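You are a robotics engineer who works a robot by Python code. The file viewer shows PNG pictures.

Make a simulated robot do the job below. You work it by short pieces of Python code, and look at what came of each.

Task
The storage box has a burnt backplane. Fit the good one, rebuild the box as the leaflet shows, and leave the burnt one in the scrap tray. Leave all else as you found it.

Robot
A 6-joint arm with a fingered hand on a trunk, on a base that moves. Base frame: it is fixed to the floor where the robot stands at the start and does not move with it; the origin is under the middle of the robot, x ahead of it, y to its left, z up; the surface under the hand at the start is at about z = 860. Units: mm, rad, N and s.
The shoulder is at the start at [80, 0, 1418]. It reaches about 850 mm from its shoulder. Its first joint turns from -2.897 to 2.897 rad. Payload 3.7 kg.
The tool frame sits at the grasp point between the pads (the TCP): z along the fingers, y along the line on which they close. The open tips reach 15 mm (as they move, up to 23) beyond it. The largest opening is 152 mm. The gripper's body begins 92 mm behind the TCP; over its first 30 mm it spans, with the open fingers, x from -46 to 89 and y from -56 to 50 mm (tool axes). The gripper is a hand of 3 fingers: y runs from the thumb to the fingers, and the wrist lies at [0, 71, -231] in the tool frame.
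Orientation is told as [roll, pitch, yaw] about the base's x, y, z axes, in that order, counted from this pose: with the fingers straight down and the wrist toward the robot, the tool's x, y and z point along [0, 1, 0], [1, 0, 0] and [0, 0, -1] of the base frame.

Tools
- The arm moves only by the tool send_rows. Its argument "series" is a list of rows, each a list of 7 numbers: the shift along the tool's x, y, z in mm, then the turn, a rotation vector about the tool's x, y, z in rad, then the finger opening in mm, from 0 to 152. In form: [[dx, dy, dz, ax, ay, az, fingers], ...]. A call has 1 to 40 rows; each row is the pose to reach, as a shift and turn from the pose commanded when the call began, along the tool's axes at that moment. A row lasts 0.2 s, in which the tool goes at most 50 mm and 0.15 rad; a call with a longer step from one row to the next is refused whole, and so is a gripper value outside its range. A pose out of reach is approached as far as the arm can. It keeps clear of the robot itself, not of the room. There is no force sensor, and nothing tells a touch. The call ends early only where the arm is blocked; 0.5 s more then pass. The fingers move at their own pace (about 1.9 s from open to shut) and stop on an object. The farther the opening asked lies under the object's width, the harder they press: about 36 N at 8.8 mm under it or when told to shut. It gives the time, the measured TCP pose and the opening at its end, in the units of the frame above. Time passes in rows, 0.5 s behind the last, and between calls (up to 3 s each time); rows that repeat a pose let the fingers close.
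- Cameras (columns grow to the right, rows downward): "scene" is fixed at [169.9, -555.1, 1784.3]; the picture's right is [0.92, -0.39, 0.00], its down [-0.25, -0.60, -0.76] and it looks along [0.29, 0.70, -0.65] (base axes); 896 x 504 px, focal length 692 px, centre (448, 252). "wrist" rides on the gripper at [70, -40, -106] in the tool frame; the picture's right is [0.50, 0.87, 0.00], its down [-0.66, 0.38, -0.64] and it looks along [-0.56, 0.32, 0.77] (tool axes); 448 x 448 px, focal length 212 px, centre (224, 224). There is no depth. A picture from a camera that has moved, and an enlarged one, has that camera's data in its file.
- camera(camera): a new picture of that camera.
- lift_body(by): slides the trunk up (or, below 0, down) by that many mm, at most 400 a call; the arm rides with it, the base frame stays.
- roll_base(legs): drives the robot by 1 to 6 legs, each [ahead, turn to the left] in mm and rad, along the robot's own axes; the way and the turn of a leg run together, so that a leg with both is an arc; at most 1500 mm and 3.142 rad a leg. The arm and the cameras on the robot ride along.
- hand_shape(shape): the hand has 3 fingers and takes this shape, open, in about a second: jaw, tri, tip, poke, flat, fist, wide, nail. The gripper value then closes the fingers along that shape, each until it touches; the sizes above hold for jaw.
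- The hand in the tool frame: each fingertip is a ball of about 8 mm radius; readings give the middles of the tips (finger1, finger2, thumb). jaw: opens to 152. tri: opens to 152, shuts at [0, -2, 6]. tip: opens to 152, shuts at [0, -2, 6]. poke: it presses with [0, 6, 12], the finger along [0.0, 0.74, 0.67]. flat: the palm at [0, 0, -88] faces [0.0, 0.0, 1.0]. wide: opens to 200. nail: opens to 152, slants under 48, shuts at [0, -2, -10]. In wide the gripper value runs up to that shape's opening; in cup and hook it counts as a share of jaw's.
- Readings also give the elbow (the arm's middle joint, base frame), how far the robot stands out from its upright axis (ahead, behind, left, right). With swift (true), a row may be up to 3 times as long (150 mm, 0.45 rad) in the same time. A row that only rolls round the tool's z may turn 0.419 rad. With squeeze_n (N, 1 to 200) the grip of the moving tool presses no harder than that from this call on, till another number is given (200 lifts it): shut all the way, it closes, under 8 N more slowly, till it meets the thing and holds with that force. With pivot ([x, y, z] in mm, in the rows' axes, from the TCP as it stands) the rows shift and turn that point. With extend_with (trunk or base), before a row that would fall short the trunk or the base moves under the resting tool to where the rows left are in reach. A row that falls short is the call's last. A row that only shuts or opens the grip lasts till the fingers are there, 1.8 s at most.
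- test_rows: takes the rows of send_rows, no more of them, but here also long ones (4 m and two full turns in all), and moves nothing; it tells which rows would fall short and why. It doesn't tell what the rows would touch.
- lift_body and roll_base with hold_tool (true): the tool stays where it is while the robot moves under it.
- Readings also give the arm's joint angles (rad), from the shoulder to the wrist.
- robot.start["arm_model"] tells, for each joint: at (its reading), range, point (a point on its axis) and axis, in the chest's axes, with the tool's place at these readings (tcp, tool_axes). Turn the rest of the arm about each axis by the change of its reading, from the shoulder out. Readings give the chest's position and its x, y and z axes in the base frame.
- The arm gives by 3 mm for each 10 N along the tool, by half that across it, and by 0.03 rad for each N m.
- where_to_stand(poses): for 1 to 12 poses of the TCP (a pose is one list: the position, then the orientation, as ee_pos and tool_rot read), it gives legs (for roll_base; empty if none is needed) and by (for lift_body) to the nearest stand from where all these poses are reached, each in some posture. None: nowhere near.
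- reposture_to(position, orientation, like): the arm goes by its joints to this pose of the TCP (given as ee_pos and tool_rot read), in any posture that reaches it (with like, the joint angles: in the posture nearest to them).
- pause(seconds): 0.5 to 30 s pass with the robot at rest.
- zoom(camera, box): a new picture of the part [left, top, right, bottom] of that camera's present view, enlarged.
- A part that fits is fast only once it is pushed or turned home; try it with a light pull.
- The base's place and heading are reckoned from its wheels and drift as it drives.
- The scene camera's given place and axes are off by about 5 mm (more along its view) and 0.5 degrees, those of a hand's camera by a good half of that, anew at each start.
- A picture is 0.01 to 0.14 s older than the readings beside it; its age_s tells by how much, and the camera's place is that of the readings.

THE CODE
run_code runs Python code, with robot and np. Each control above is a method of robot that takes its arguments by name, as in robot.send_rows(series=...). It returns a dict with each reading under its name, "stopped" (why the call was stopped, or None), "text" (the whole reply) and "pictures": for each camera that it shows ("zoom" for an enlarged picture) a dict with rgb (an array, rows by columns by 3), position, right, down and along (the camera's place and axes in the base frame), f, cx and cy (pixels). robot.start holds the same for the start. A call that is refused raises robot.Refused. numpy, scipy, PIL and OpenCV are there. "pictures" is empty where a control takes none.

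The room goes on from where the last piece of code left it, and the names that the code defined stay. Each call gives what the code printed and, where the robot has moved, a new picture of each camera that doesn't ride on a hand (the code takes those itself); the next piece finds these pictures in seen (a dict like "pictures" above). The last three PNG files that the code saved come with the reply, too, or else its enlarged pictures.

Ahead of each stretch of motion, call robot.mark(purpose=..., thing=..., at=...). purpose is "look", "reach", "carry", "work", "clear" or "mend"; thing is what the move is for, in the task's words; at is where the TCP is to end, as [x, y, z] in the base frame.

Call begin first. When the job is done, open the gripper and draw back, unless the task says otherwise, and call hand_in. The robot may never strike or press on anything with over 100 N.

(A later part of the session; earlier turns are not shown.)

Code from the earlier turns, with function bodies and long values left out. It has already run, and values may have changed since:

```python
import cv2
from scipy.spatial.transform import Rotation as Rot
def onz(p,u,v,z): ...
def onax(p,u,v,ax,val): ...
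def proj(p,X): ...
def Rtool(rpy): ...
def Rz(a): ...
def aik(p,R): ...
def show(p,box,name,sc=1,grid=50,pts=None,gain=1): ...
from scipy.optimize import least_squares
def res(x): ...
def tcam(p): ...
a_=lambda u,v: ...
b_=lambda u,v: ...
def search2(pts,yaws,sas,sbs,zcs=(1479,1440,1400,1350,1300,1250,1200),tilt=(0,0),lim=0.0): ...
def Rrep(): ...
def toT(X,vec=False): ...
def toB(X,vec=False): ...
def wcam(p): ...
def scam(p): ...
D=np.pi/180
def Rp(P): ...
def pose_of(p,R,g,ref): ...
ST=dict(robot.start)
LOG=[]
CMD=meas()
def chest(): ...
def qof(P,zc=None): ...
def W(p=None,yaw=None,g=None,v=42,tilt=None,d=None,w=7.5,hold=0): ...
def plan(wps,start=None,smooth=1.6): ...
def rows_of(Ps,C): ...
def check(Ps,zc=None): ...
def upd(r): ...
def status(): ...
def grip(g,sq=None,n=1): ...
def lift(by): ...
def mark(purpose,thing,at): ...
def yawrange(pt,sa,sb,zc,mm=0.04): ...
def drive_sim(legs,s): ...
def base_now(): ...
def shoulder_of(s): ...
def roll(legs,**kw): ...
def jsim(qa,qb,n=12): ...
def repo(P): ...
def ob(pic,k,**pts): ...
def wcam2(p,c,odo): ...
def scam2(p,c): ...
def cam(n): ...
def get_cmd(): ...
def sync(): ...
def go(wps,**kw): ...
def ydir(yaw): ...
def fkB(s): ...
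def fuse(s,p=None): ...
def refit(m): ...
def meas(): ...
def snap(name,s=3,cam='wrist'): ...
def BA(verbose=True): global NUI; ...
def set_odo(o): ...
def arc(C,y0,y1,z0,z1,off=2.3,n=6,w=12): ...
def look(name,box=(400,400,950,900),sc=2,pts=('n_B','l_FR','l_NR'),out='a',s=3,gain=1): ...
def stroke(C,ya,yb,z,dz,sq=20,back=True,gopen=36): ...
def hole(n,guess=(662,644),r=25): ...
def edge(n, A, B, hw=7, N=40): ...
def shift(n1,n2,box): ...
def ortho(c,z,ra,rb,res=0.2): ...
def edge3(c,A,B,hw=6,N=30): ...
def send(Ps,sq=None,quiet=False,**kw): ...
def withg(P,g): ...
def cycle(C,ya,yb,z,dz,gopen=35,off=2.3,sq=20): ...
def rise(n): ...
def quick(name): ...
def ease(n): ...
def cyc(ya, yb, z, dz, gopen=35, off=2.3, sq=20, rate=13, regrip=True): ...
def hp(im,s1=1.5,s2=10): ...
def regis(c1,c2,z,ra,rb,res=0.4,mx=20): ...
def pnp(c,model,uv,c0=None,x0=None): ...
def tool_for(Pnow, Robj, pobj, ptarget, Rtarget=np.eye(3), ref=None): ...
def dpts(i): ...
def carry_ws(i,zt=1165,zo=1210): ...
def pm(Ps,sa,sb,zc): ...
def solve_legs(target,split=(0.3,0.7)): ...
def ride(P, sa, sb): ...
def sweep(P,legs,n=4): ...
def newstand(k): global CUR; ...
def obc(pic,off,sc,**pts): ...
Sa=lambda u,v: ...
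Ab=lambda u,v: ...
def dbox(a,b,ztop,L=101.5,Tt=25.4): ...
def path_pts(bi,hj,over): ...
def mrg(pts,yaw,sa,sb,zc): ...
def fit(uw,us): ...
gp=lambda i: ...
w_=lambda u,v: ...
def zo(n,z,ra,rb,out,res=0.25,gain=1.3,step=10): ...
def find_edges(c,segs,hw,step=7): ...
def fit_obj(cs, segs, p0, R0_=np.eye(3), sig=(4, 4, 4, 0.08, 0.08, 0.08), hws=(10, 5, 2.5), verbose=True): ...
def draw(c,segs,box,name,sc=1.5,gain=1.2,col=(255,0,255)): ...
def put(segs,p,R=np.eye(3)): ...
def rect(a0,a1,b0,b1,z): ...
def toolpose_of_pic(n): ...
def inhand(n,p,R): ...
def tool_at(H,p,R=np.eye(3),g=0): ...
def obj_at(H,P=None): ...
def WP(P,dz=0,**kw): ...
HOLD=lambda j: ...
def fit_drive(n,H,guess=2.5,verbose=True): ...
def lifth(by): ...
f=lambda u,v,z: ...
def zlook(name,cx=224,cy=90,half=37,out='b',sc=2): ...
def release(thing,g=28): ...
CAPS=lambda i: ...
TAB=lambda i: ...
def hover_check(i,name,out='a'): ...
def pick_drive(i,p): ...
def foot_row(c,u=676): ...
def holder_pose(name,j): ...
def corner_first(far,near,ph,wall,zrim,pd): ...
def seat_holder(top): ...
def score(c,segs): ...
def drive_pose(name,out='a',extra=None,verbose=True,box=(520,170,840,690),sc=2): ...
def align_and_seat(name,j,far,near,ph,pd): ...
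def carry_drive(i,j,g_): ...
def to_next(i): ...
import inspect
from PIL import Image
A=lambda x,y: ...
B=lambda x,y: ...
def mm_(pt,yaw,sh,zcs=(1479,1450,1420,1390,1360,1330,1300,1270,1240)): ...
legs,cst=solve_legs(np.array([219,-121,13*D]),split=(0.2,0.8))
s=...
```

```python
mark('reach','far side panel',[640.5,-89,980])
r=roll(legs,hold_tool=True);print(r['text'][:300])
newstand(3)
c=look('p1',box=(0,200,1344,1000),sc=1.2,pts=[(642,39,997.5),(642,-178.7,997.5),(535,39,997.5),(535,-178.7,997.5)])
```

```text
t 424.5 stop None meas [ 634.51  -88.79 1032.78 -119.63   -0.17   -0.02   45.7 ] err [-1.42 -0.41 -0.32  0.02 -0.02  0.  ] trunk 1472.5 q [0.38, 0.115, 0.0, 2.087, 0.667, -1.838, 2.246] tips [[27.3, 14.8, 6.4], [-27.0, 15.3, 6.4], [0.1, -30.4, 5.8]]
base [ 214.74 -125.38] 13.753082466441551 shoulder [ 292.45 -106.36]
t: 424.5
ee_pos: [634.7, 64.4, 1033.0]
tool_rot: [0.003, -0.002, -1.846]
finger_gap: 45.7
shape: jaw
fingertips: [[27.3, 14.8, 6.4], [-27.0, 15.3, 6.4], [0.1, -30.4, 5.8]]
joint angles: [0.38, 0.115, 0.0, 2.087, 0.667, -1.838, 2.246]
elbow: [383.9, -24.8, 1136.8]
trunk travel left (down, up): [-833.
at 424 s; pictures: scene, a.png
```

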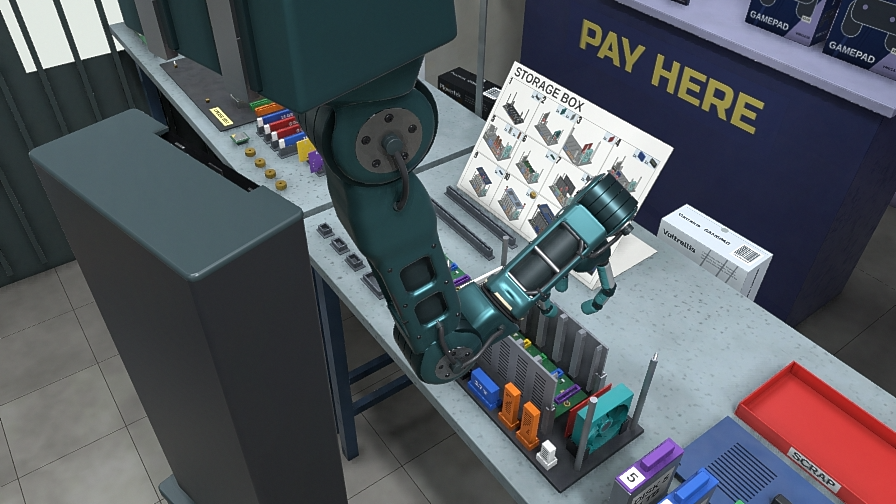

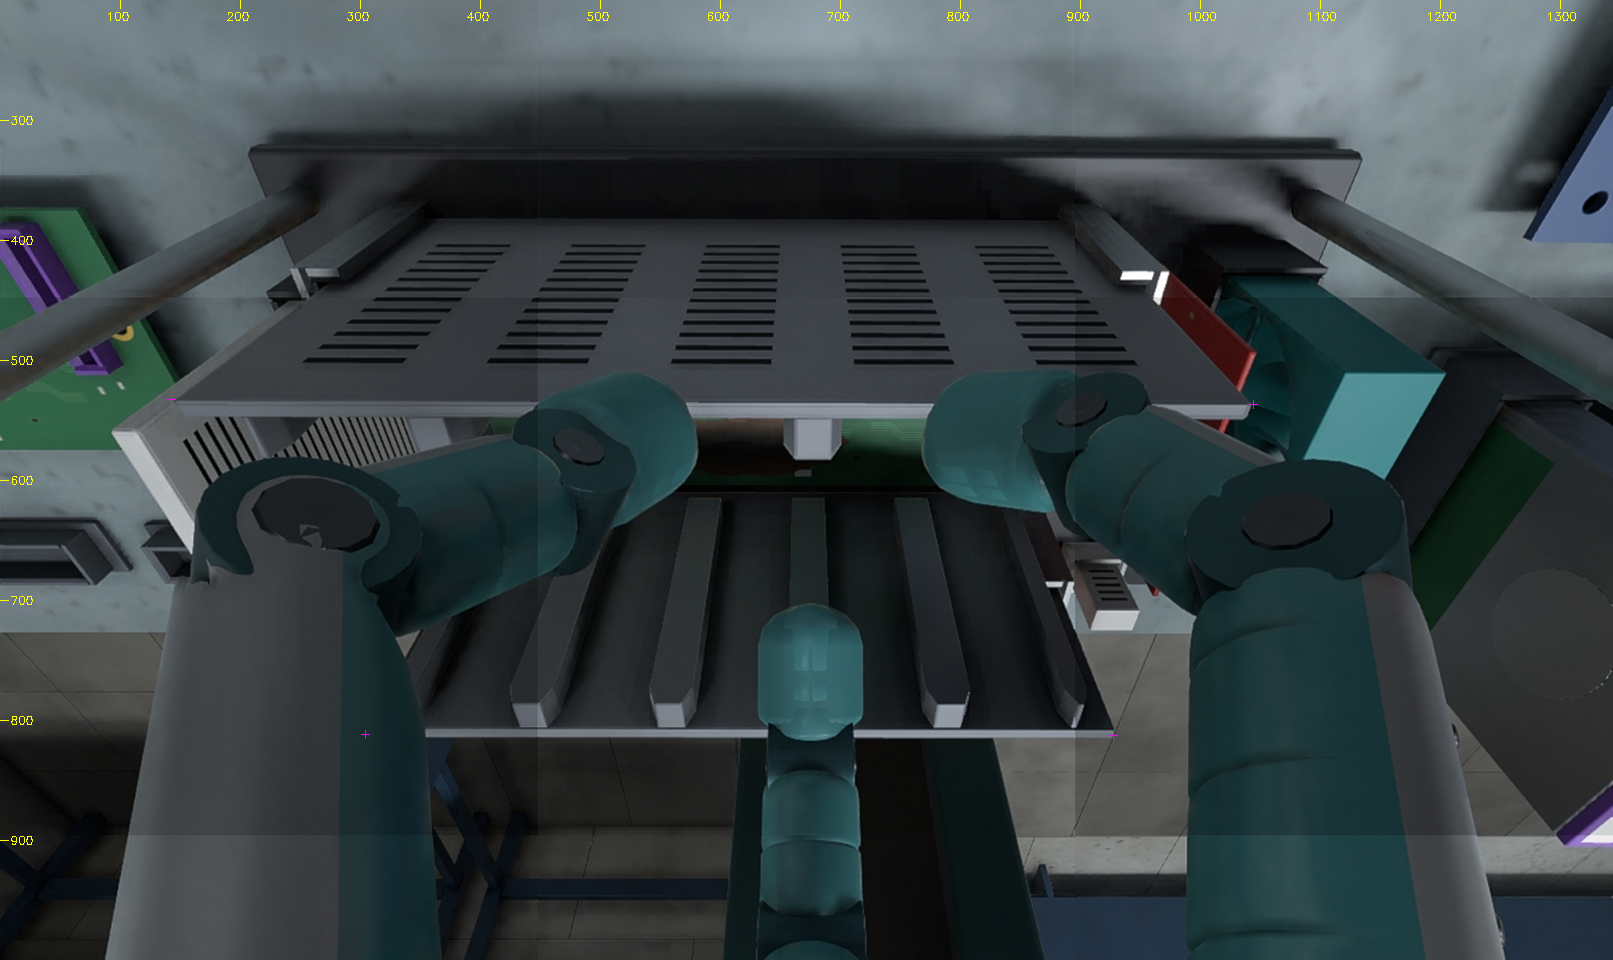

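```python
snap('p1z',6);cz=cam('p1z')
show(cz,(220,700,900,1220),'a',sc=2.2,grid=50,gain=1.5)
show(cz,(1680,700,2360,1220),'b',sc=2.2,grid=50,gain=1.5)
snap('S5',6,'scene');c5=cam('S5')
u=proj(c5,[[731,198,882],[791,198,882],[731,422,882],[791,422,882]]);print(u)
show(c5,(2500,1080,3150,1600),'c',sc=2.4,grid=50,gain=1.5)
```

```text
odd 0.599999999999909 0.599999999999909 1274.0
odd 448.29999999999995 0.599999999999909 1274.0
odd 896.0 0.599999999999909 1274.0
odd 1344.0 0.599999999999909 1274.0
odd 1791.7 0.599999999999909 1274.0
odd 2239.4 0.599999999999909 1274.0
odd 0.599999999999909 448.29999999999995 1274.0
odd 447.4 447.4 1275.7
odd 1792.6 447.4 1275.7
odd 2239.4 448.29999999999995 1274.0
odd 0.599999999999909 896.0 1274.0
odd 2239.4 896.0 1274.0
odd 0.599999999999909 1344.0 1274.0
odd 2239.4 1344.0 1274.0
odd 0.599999999999909 1791.7 1274.0
odd 447.4 1792.6 1275.7
odd 1792.6 1792.6 1275.7
odd 2239.4 1791.7 1274.0
odd 0.599999999999909 2239.4 1274.0
odd 448.29999999999995 2239.4 1274.0
odd 896.0 2239.4 1274.0
odd 1344.0 2239.4 1274.0
odd 1791.7 2239.4 1274.0
odd 2239.4 2239.4 1274.0
odd 896.5999999999999 0.7000000000000455 4152.3
odd 3583.4 0.7000000000000455 4152.3
odd 896.5999999999999 504.29999999999995 4152.3
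odd 3583.4 504.29999999999995 4152.3
odd 896.5999999999999 1008.1 4152.3
odd 3583.4 1008.1 4152.3
odd 896.5999999999999 1511.9 4152.3
odd 3583.4 1511.9 4152.3
odd 896.5999999999999 2015.7 4152.3
odd 3583.4 2015.7 4152.3
odd 896.5999999999999 2519.3 4152.3
odd 3583.4 2519.3 4152.3
[[2948.36 1500.01]
 [3085.84 1432.39]
 [2559.23 1173.01]
 [2691.59 1117.11]]
at 424 s; pictures: a.png, b.png, c.png
```

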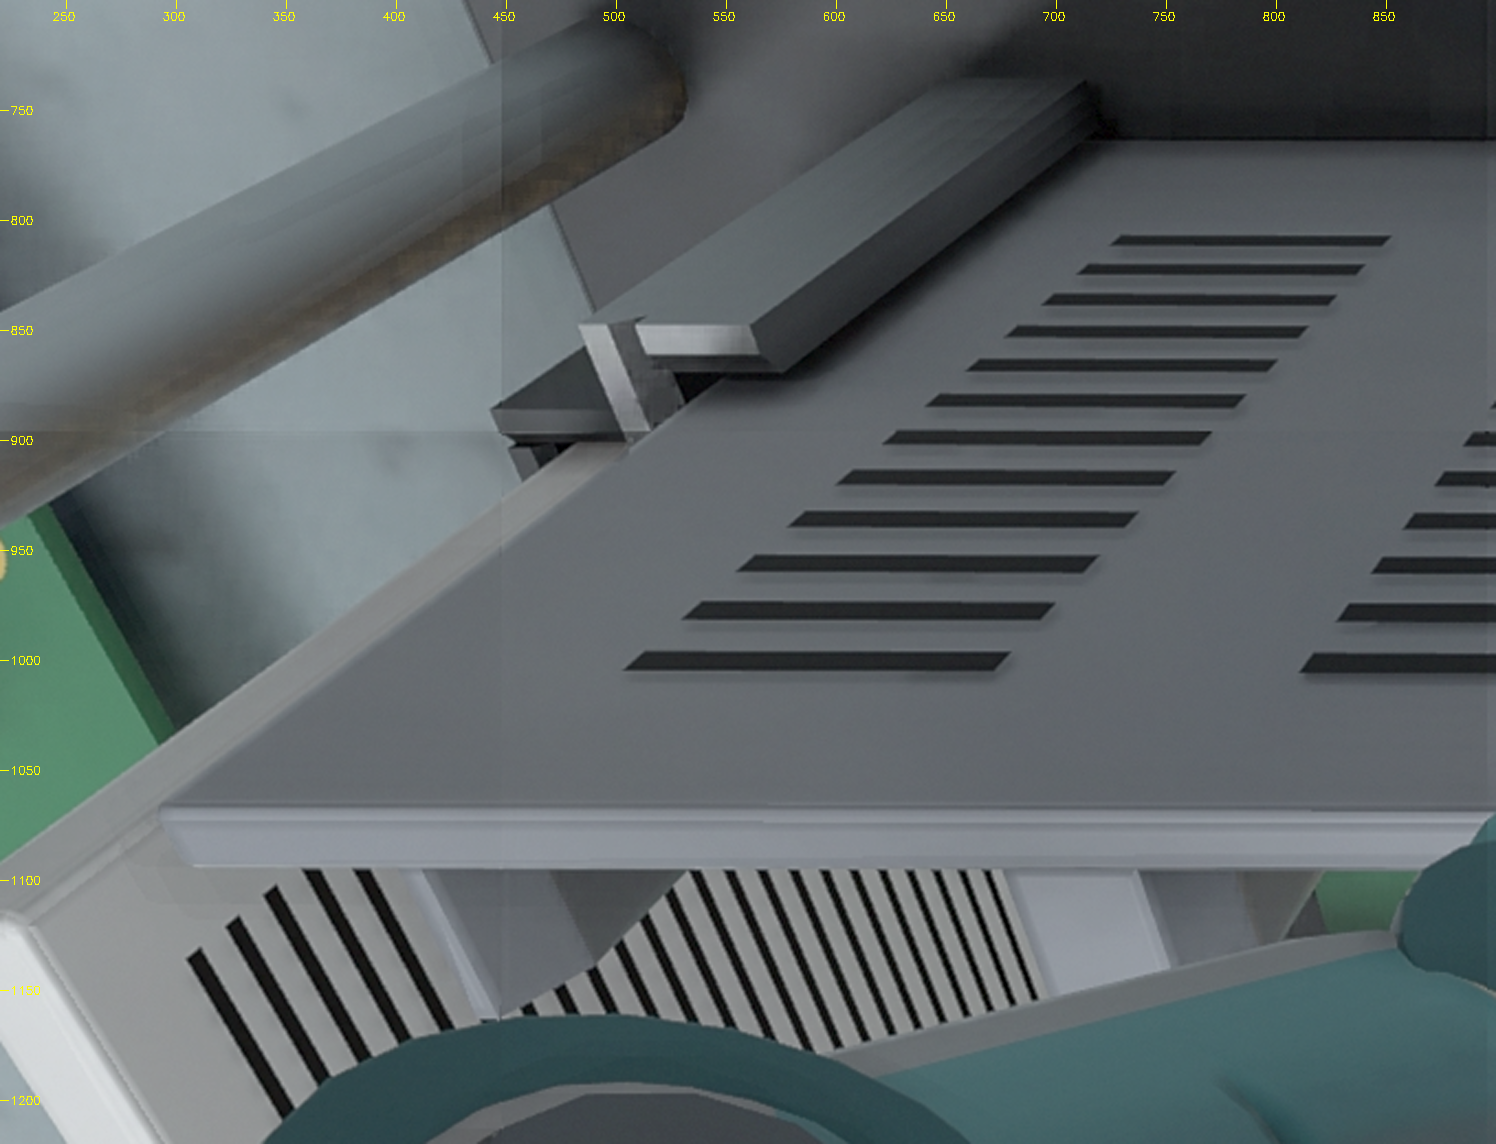

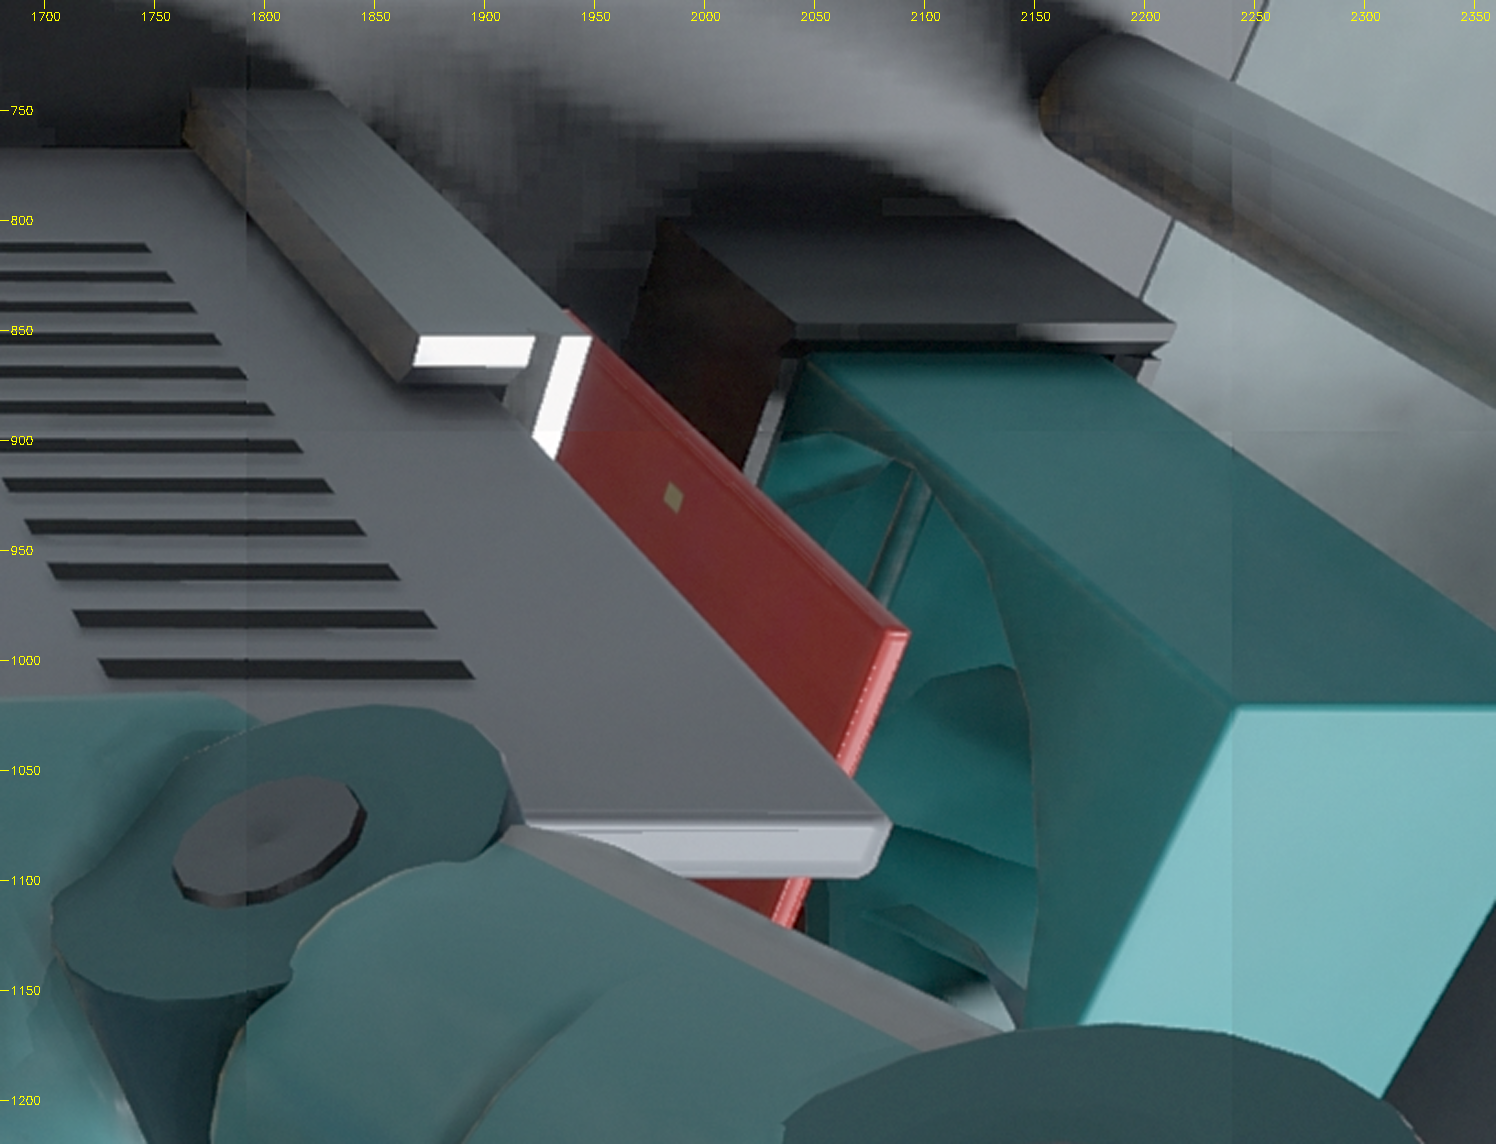

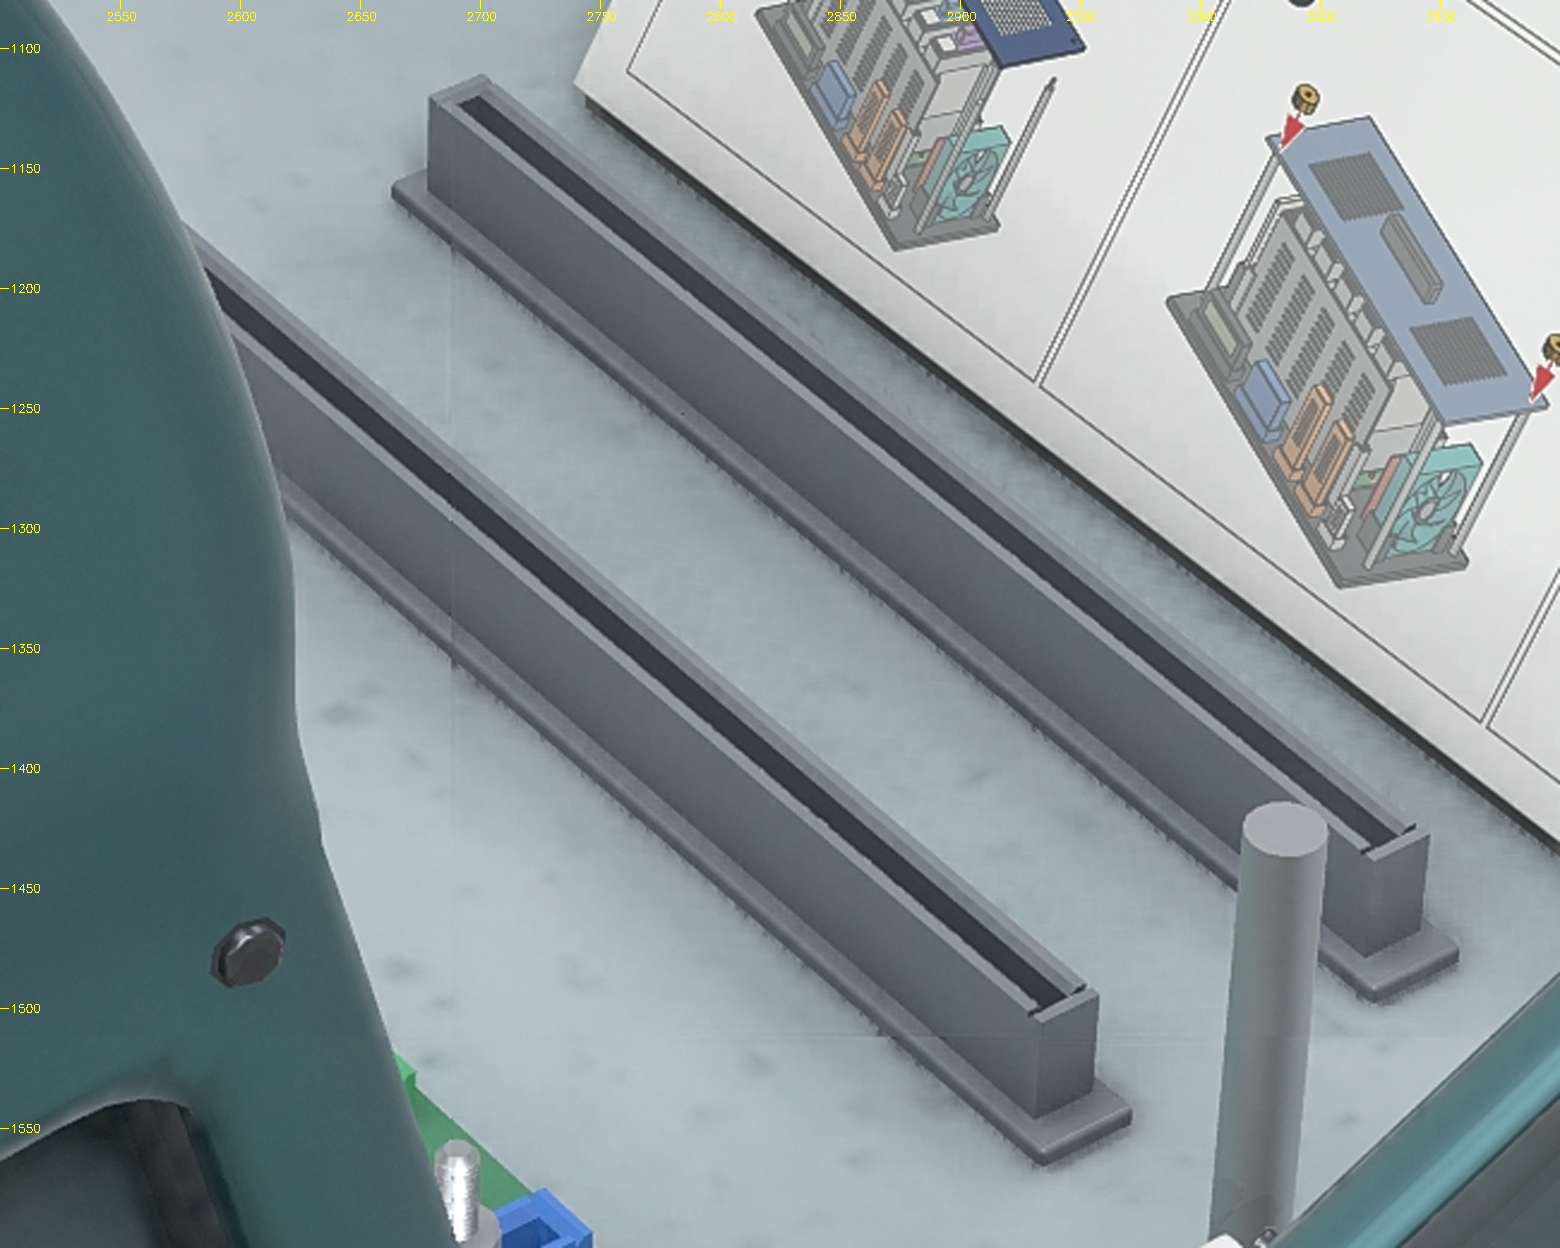

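```python
def mosaic(cam,s=3,box=None):
    base=robot.camera(camera=cam)['pictures'][cam]
    H,W_=base['rgb'].shape[:2];F=base['f']*s
    out=np.zeros((H*s,W_*s,3),np.uint8)
    for i in range(s):
        for j in range(s):
            if box is not None and not((j+1)*W_>box[0] and j*W_<box[2] and (i+1)*H>box[1] and i*H<box[3]): continue
            p=robot.zoom(camera=cam,box=[j*W_/s,i*H/s,(j+1)*W_/s,(i+1)*H/s])['pictures']['zoom']
            k=p['f']/F
            M=np.array([[k,0,p['cx']-.5+k*(j*W_+.5-base['cx']*s)],[0,k,p['cy']-.5+k*(i*H+.5-base['cy']*s)]])
            out[i*H:(i+1)*H,j*W_:(j+1)*W_]=cv2.warpAffine(p['rgb'],M,(W_,H),flags=cv2.INTER_CUBIC|cv2.WARP_INVERSE_MAP,borderMode=cv2.BORDER_REPLICATE)
    m=dict(base);m.update(rgb=out,f=F,cx=base['cx']*s,cy=base['cy']*s);return m
def face(c,a,rb,rz,res=0.1):
    Z_,B_=np.meshgrid(np.arange(rz[1],rz[0],-res),np.arange(rb[1],rb[0],-res),indexing='ij')
    uv=proj(c,np.stack([np.full_like(B_,a),B_,Z_],-1))-.5
    return cv2.remap(c['rgb'],uv[...,0].astype(np.float32),uv[...,1].astype(np.float32),cv2.INTER_LINEAR)
from scipy import ndimage as ndi
def blobs(c,a,rb,rz,res=0.1):
    im=face(c,a,rb,rz,res);g=im.astype(np.float32).mean(2);bg=ndi.grey_closing(g,size=(51,3))
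    w=np.clip(1-g/np.maximum(bg,1),0,1);lab,n=ndi.label(w>0.3);out=[]
    for k,sl in enumerate(ndi.find_objects(lab)):
        mk=lab[sl]==k+1
        if mk.sum()*res*res<15: continue
        yy,xx=np.nonzero(mk);out.append((rb[1]-(xx.mean()+sl[1].start)*res,rz[1]-(yy.mean()+sl[0].start)*res,np.sqrt(12)*xx.std()*res,np.sqrt(12)*yy.std()*res))
    return np.array(out),im
snap('p1z',6);cz=cam('p1z')
bl,im=blobs(cz,642,(-190,50),(860,1005))
Image.fromarray(cv2.resize(im,None,fx=.6,fy=.6)).save('a.png')
bl=bl[(bl[:,2]>15)&(bl[:,2]<26)&(bl[:,3]<4)]
for b0 in (11,-29,-69,-109,-149):
    s_=bl[np.abs(bl[:,0]-b0)<5];s_=s_[np.argsort(s_[:,1])];print(len(s_),s_[:,0].round(2)[[0,-1]],s_[:,1].round(1),s_[:,2:].mean(0))
A=lambda x,y:(220+x/2.2,700+y/2.2);B=lambda x,y:(1680+x/2.2,700+y/2.2)
for n,uv in [('TL',A(159,806)),('TR',B(891,820)),('bottom L',A(1130,139)),('bottom R',B(150,148)),('Ledge',A(630,455)),('Redge',B(520,422))]: print(n,onax(cz,*uv,0,642))
```

```text
12 [10.64 10.38] [900.5 907.6 914.8 922.  929.  936.2 943.4 950.5 957.6 964.7 971.8 979. ] [22.03  2.78]
13 [-29.41 -25.94] [ 900.3  907.5  914.6  921.7  928.9  936.   943.2  950.3  957.5  964.7  971.8  979.2 1004.4] [21.64  2.78]
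12 [-69.84 -69.64] [900.1 907.3 914.4 921.6 928.8 936.  943.2 950.3 957.6 964.6 971.7 979. ] [22.02  3.03]
12 [-109.97 -109.76] [899.9 907.  914.2 921.4 928.6 935.9 943.  950.1 957.4 964.4 971.5 978.7] [22.04  2.98]
12 [-150.23 -149.86] [899.7 906.8 914.  921.2 928.3 935.5 942.6 949.8 957.  964.2 971.4 978.5] [22.17  2.83]
TL [642.    38.22 997.44]
TR [ 642.   -178.39  997.19]
bottom L [642.    30.6  872.63]
bottom R [ 642.   -168.33  871.61]
Ledge [642.    37.84 946.79]
Redge [ 642.   -178.52  937.78]
at 424 s; pictures: a.png
```

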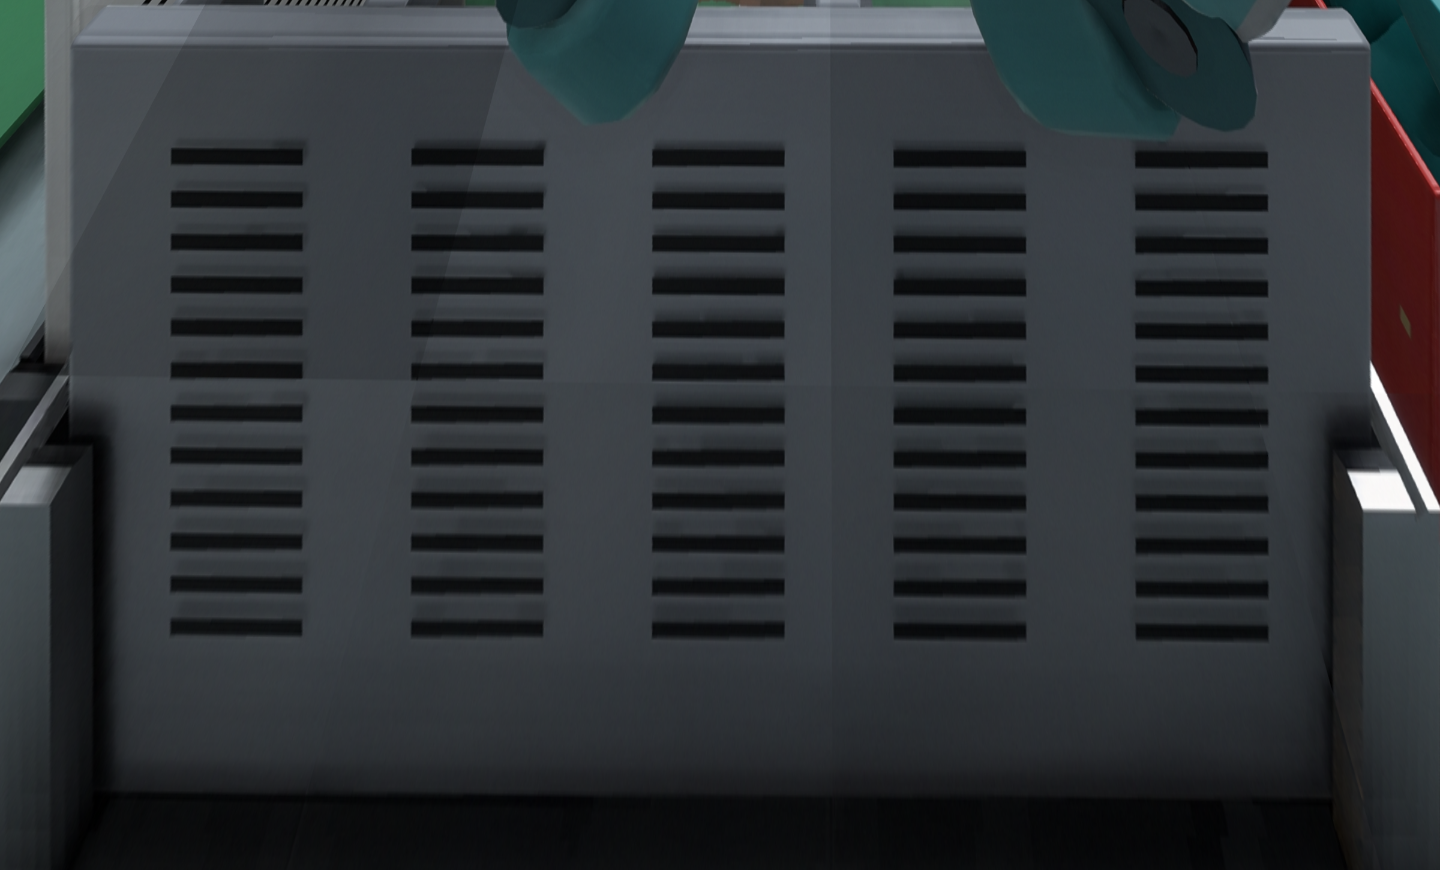

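```python
PL,PH,PT=108.1,124.8,1.5
VENT=np.array([(PT+.1,y,27.9+7.135*k) for y in (80,40,0,-40,-80) for k in range(12)])
def vent_pose(c,p,R,its=3,verbose=True,res=0.15):
    p=np.array(p,float);R=np.array(R,float)
    for it in range(its):
        Z_,Y_=np.meshgrid(np.arange(125,5,-res),np.arange(105,-105,-res),indexing='ij')
        uv=proj(c,np.stack([np.full_like(Y_,PT+.1),Y_,Z_],-1)@R.T+p)-.5
        g=cv2.remap(c['rgb'],uv[...,0].astype(np.float32),uv[...,1].astype(np.float32),cv2.INTER_LINEAR).astype(np.float32).mean(2)
        bg=ndi.grey_closing(g,size=(35,3));w=np.clip(1-g/np.maximum(bg,1),0,1);lab,n=ndi.label(w>0.3);bs=[]
        for k,sl in enumerate(ndi.find_objects(lab)):
            mk=lab[sl]==k+1;yy,xx=np.nonzero(mk)
            if len(yy)*res*res<25: continue
            wd,ht=np.sqrt(12)*xx.std()*res,np.sqrt(12)*yy.std()*res
            if abs(wd-22)<(2.5 if it==0 else 0.9) and ht<4.8: bs.append((105-(xx.mean()+sl[1].start)*res,125-(yy.mean()+sl[0].start)*res))
        bs=np.array(bs);Xm=[];U_=[]
        for y in (80,40,0,-40,-80):
            s_=bs[np.abs(bs[:,0]-y)<14];s_=s_[np.argsort(s_[:,1])]
            for k,(yy,zz) in enumerate(s_):
                if it==0:
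                    if len(s_)<6 or np.diff(s_[:k+1,1]).max(initial=0)>10: break
                    kk=k
                else:
                    kk=int(round((zz-27.9)/7.135))
                if 0<=kk<12: Xm.append((PT+.1,y,27.9+7.135*kk));U_.append(proj(c,R@[PT+.1,yy,zz]+p))
        Xm=np.array(Xm);U_=np.array(U_)
        f=lambda x:(proj(c,Xm@(Rot.from_rotvec(x[3:]).as_matrix()@R).T+p+x[:3])-U_).ravel()
        s=least_squares(f,np.zeros(6),x_scale=[1,1,1,.01,.01,.01],loss='soft_l1',f_scale=.5);p=p+s.x[:3];R=Rot.from_rotvec(s.x[3:]).as_matrix()@R
    if verbose: print('panel',p,Rot.from_matrix(R).as_rotvec()/D,'n',len(Xm),'rms %.2f'%np.sqrt(np.mean(s.fun**2)))
    return p,R
for n in ('p0','p1','p1z'):
    pF,RF=vent_pose(cam(n),[640.5,-69.8,872.2],np.eye(3))
print(onz(cz,*A(193,866),997.3),onz(cz,*A(159,806),997.3))
gF=np.array([pF[0]+0.1,pF[1]-20,980])
mark('reach','far side panel',gF)
go([W(gF+[-0.5,0,22],yaw=-120.1,tilt=(0,0),v=18),W(gF,v=9,hold=.2)],smooth=1.2)
grip(20,sq=36,n=2)
c=look('p2',box=(0,200,1344,1000),sc=1.2,pts=[])
p,R=vent_pose(c,pF,RF)
```

```text
panel [642.03 -69.19 874.04] [ 0.01 -0.04 -0.11] n 59 rms 0.30
panel [640.78 -69.7  873.34] [0.07 0.02 0.08] n 60 rms 0.39
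panel [640.76 -69.78 873.32] [-0.01  0.01  0.09] n 60 rms 0.90
[638.24  38.38 997.3 ] [641.92  38.35 997.3 ]
rows 6 min margin 0.19 at row 0 [ 636.91  -88.69 1026.22 -119.75] q [0.38, 0.11, 0.0, 2.06, 0.66, -1.81, 2.23] max dq 0.05
Traceback (most recent call last):
  File "code30", line 18, in meas
    x,R=fuse(ST);return pose_of(toT(x),Rrep()@R,ST['finger_gap'],CMD[3])
        ~~~~^^^^
  File "code30", line 6, in fuse
    x,R=fkB(s);x=x+[0.3,0.1,-0.2]
        ~~~^^^
  File "code28", line 3, in fkB
    p,R=fk(np.array(s['joint angles']));Rc=np.array(s['chest axes']).T
        ~~^^^^^^^^^^^^^^^^^^^^^^^^^^^^^
  File "code8", line 13, in fk
    P.append(R@PT[i]+t);A.append(R@a)
               ~~^^^
TypeError: 'float' object is not subscriptable
at 427 s; pictures: scene
```

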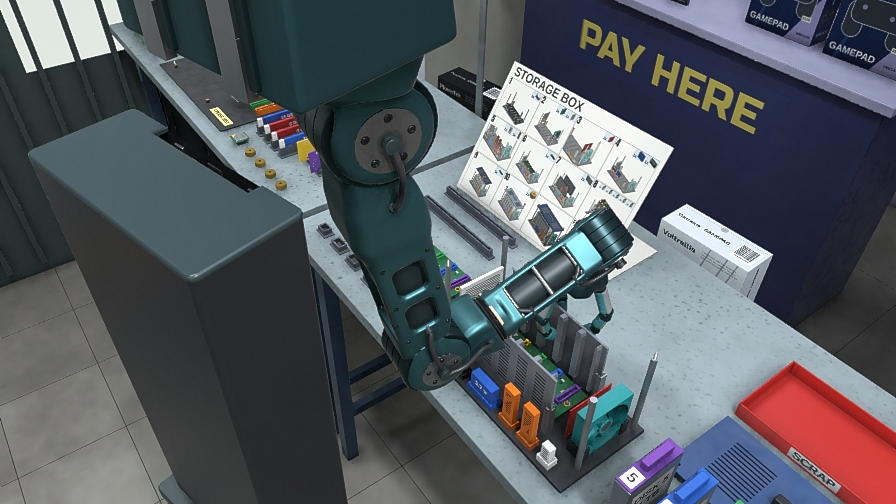

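```python
PT=np.array(robot.start['arm_model']['point'],float)
PTH=1.75
src=inspect.getsource(vent_pose).replace('PT+.1','PTH+.1')
import types,builtins
used=set()
def names_(co):
    used.update(co.co_names)
    for k in co.co_consts:
        if isinstance(k,types.CodeType): names_(k)
keep=['W','WP','go','_go','plan','check','send','withg','grip','release','lift','lifth','roll','newstand','repo','sync','meas','status','mark','qof','aik','Rtool','Rp','Rz','ydir','base_now','solve_legs','arc','cyc','toB','toT','set_odo','chest','fk','fkB','fuse','get_cmd','snap','cam','look','refit','wcam2','scam2','corr','Rrep','camR','proj','ray','onz','fit_obj','find_edges','BA','inhand','tool_at','obj_at','tool_for','drive_pose','foot_row','score','holder_pose','corner_first','seat_holder','pick_drive','hover_check','HOLD','CAPS','TAB','gp','pose_of','rows_of','rv','sang','wrap','pitch','rpy_of','hole','rise']
for n in keep: names_(globals()[n].__code__)
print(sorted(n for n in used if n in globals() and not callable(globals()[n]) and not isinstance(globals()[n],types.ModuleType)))
exec(src)
status();print(CMD)
```

```text
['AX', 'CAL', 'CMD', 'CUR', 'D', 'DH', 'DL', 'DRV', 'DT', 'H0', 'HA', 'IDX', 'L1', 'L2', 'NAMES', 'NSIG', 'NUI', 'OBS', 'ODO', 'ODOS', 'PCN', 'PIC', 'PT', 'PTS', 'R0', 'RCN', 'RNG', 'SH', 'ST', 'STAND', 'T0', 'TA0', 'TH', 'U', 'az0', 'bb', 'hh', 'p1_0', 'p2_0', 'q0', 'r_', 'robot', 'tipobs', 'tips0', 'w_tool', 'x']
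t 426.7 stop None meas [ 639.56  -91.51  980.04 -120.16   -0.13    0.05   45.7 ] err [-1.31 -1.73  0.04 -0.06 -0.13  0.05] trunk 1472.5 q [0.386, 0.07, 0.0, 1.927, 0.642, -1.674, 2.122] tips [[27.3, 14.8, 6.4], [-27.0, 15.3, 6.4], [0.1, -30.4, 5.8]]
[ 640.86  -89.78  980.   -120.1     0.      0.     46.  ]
at 427 s; pictures: none, as the robot has not moved
```

```python
c=look('p2',box=(0,200,1344,1000),sc=1.2,pts=[])
pF,RF=vent_pose(c,[640.5,-69.8,873],np.eye(3))
x_,Rt_=toolpose_of_pic('p2');print('tcp',x_,'rel',x_-pF)
assert abs(x_[1]-pF[1]+20)<2.6 and abs(x_[0]-pF[0])<2.5
grip(20,sq=36,n=2)
c=look('p3',box=(0,200,1344,1000),sc=1.2,pts=[],out='b')
p,R=vent_pose(c,pF,RF);print(np.linalg.norm(np.array(ST['fingertips'])[:,:2],axis=1))
```

```text
panel [640.96 -70.06 874.23] [0.01 0.19 0.05] n 25 rms 0.32
tcp [639.83 -91.28 980.17] rel [ -1.13 -21.22 105.94]
t 428.2 stop None meas [ 641.51  -90.71  978.64 -120.1    -0.19    0.07   21.6 ] err [ 0.65 -0.93 -1.36 -0.   -0.19  0.07] trunk 1471.8 q [0.384, 0.072, 0.0, 1.923, 0.641, -1.672, 2.122] tips [[11.2, 5.6, 2.4], [-16.1, 9.1, 4.9], [-0.2, -13.1, 2.8]]
panel [641.9  -69.32 873.35] [-0.01 -0.79 -0.02] n 42 rms 0.56
[12.52 18.49 13.1 ]
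at 428 s; pictures: scene, a.png, b.png
```

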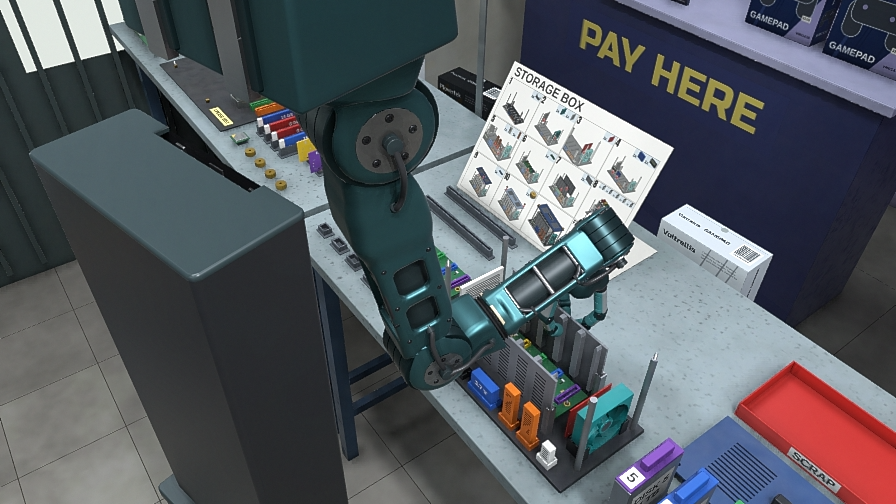

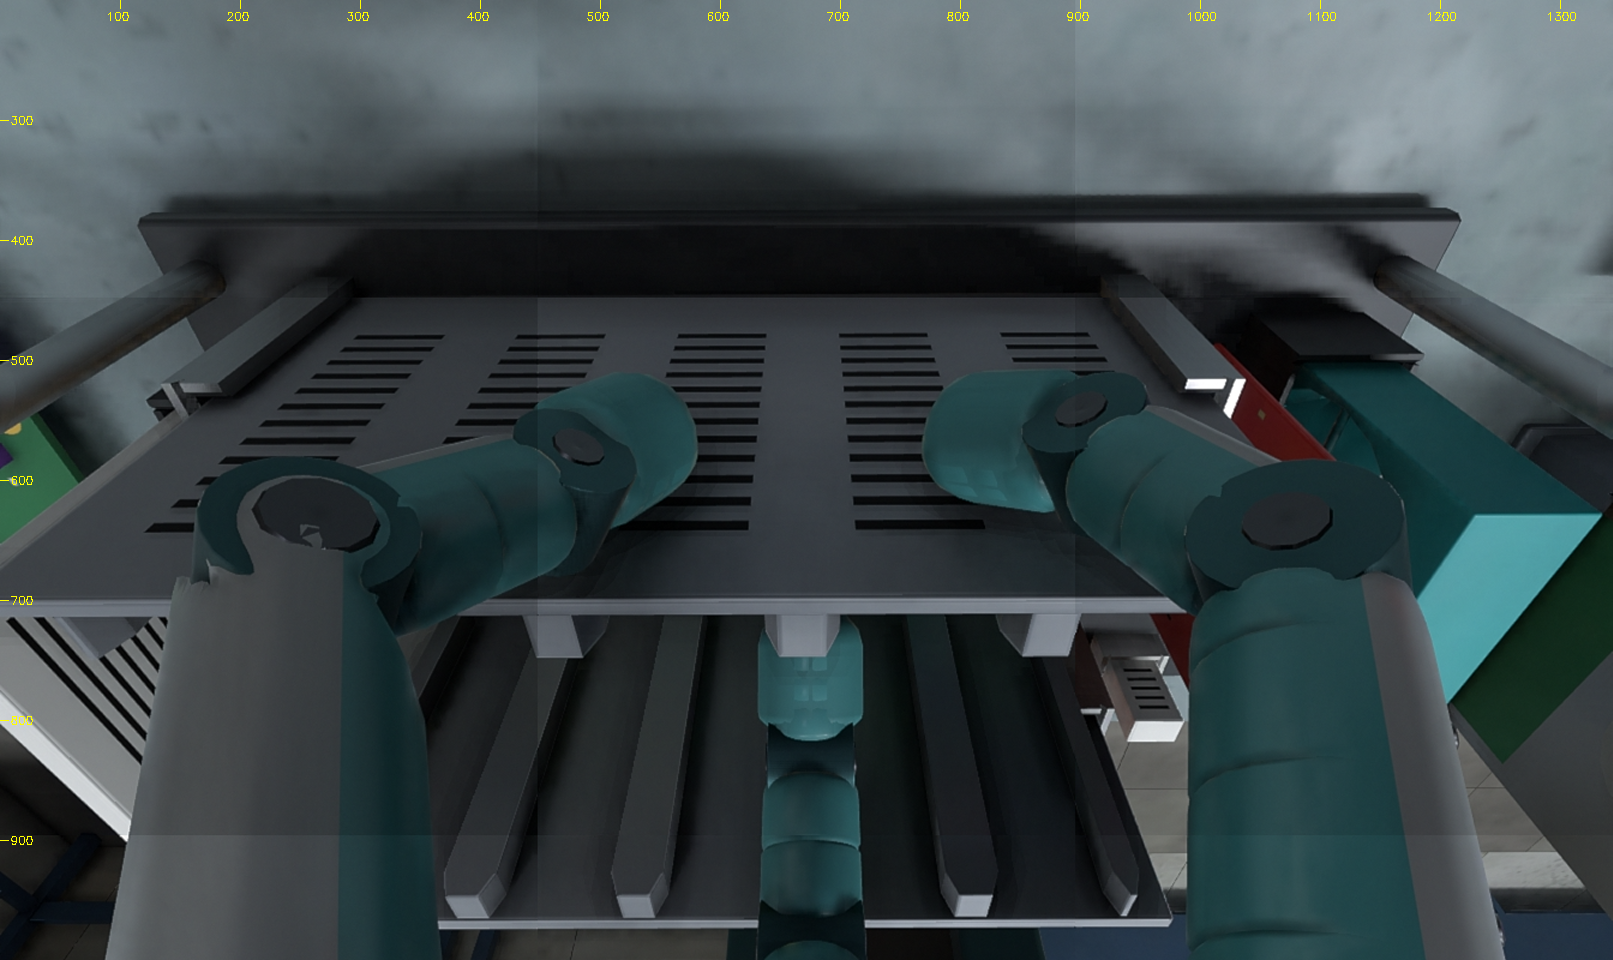

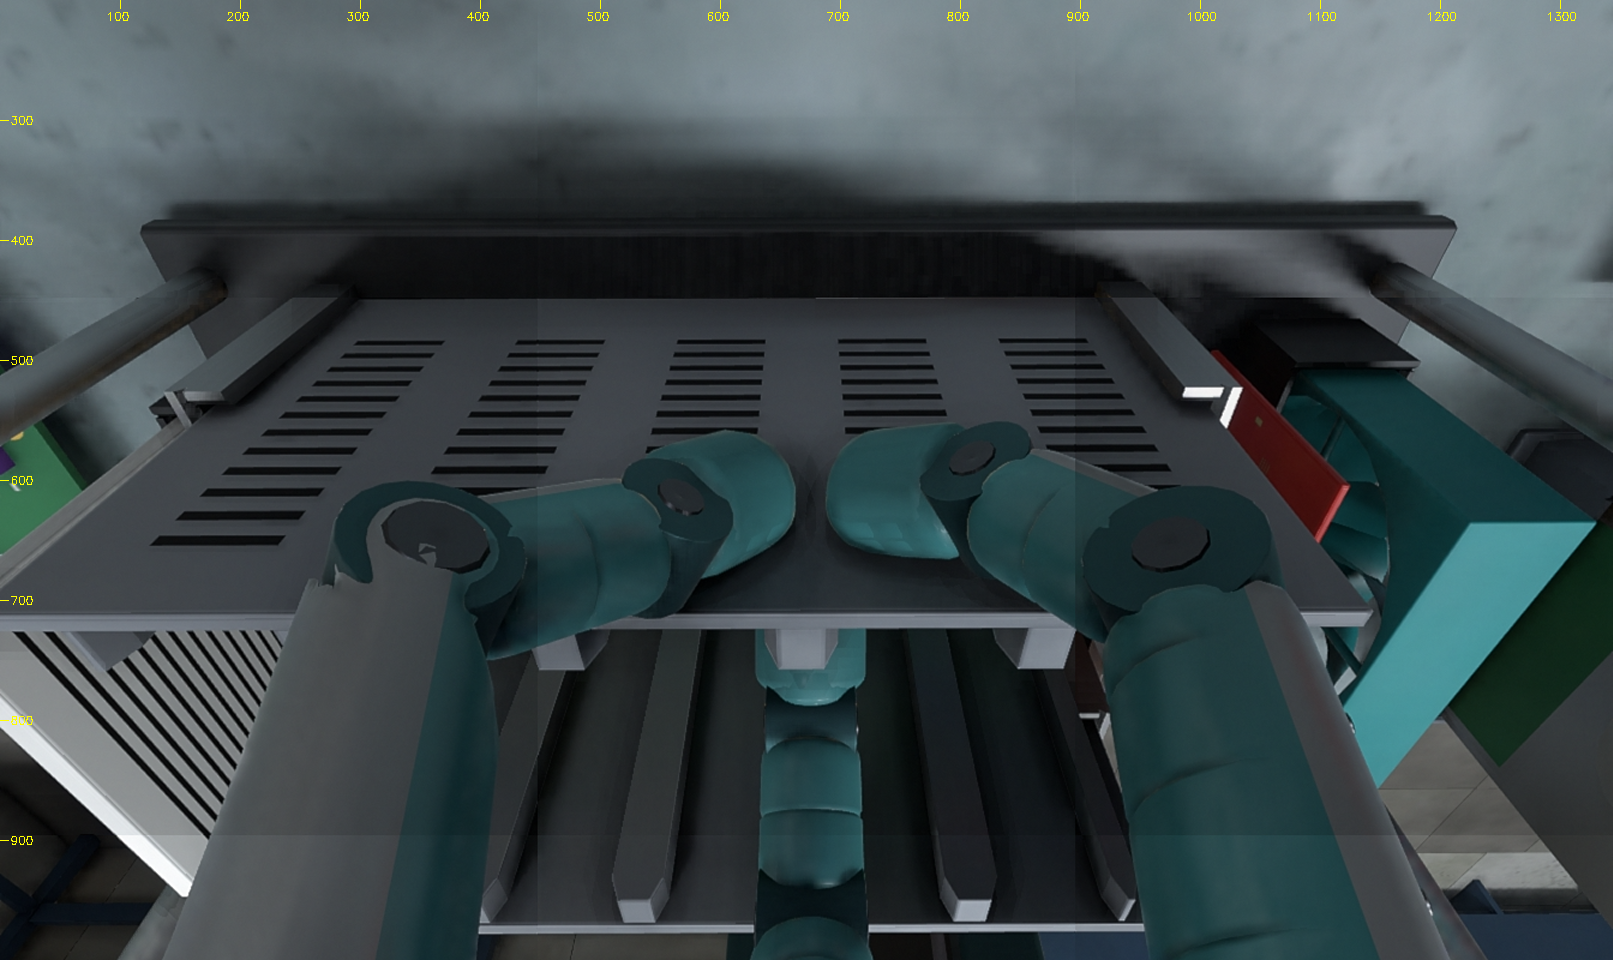

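```python
mark('work','far side panel',CMD[:3]+[1,0,75])
go([W(d=[0.8,0,13],v=4)],smooth=.6)
c=look('p4',box=(0,200,1344,1000),sc=1.2,pts=[],out='a')
p,R=vent_pose(c,pF+[0,0,8],RF);print(np.linalg.norm(np.array(ST['fingertips'])[:,:2],axis=1))
for s_ in LOG[-260::12]: 
    t_=np.array(s_['fingertips']);print(s_['finger_gap'],np.linalg.norm(t_[:,:2],axis=1).round(1),t_[:,2])
```

```text
rows 4 min margin 0.30 at row 3 [ 641.66  -89.78  993.   -120.1 ] q [0.38, 0.09, 0.0, 1.96, 0.65, -1.71, 2.15] max dq 0.01
t 429.5 stop None meas [ 641.75  -91.39  991.98 -120.13   -0.14   -0.11   22.4 ] err [ 0.09 -1.61 -1.02 -0.03 -0.14 -0.11] trunk 1470.9 q [0.386, 0.084, 0.0, 1.962, 0.646, -1.71, 2.15] tips [[12.0, 6.8, 3.4], [-16.1, 9.1, 4.9], [0.2, -14.3, 4.6]]
panel [642.62 -70.22 885.44] [-0.37 -1.04  0.07] n 41 rms 0.30
[13.79 18.49 14.3 ]
152.1 [84.3 84.  83.8] [6.2 5.9 5.3]
19.2 [16.8 17.7 18.7] [5.9 6.1 6.7]
24.9 [13.2 16.4 22.3] [4.7 5.  4.8]
23.7 [15.2 17.3 19.9] [5.2 5.7 5. ]
21.8 [15.  16.6 18.6] [4.4 6.3 6.8]
16.6 [ 5.7 22.6  6.1] [ 4.7  6.1 -0.9]
34.6 [25.5 25.2 24.3] [5.5 4.9 5.1]
12.9 [14.5  9.8 11.9] [4.2 3.6 5. ]
13.1 [14.  11.5 11.9] [5.2 4.  4.9]
30.0 [23.  21.4 21.7] [5.9 4.3 5.7]
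27.9 [22.1 22.5 22.1] [6.  6.1 6.3]
21.6 [12.5 18.5 13.1] [2.4 4.9 2.8]
at 430 s; pictures: scene, a.png
```

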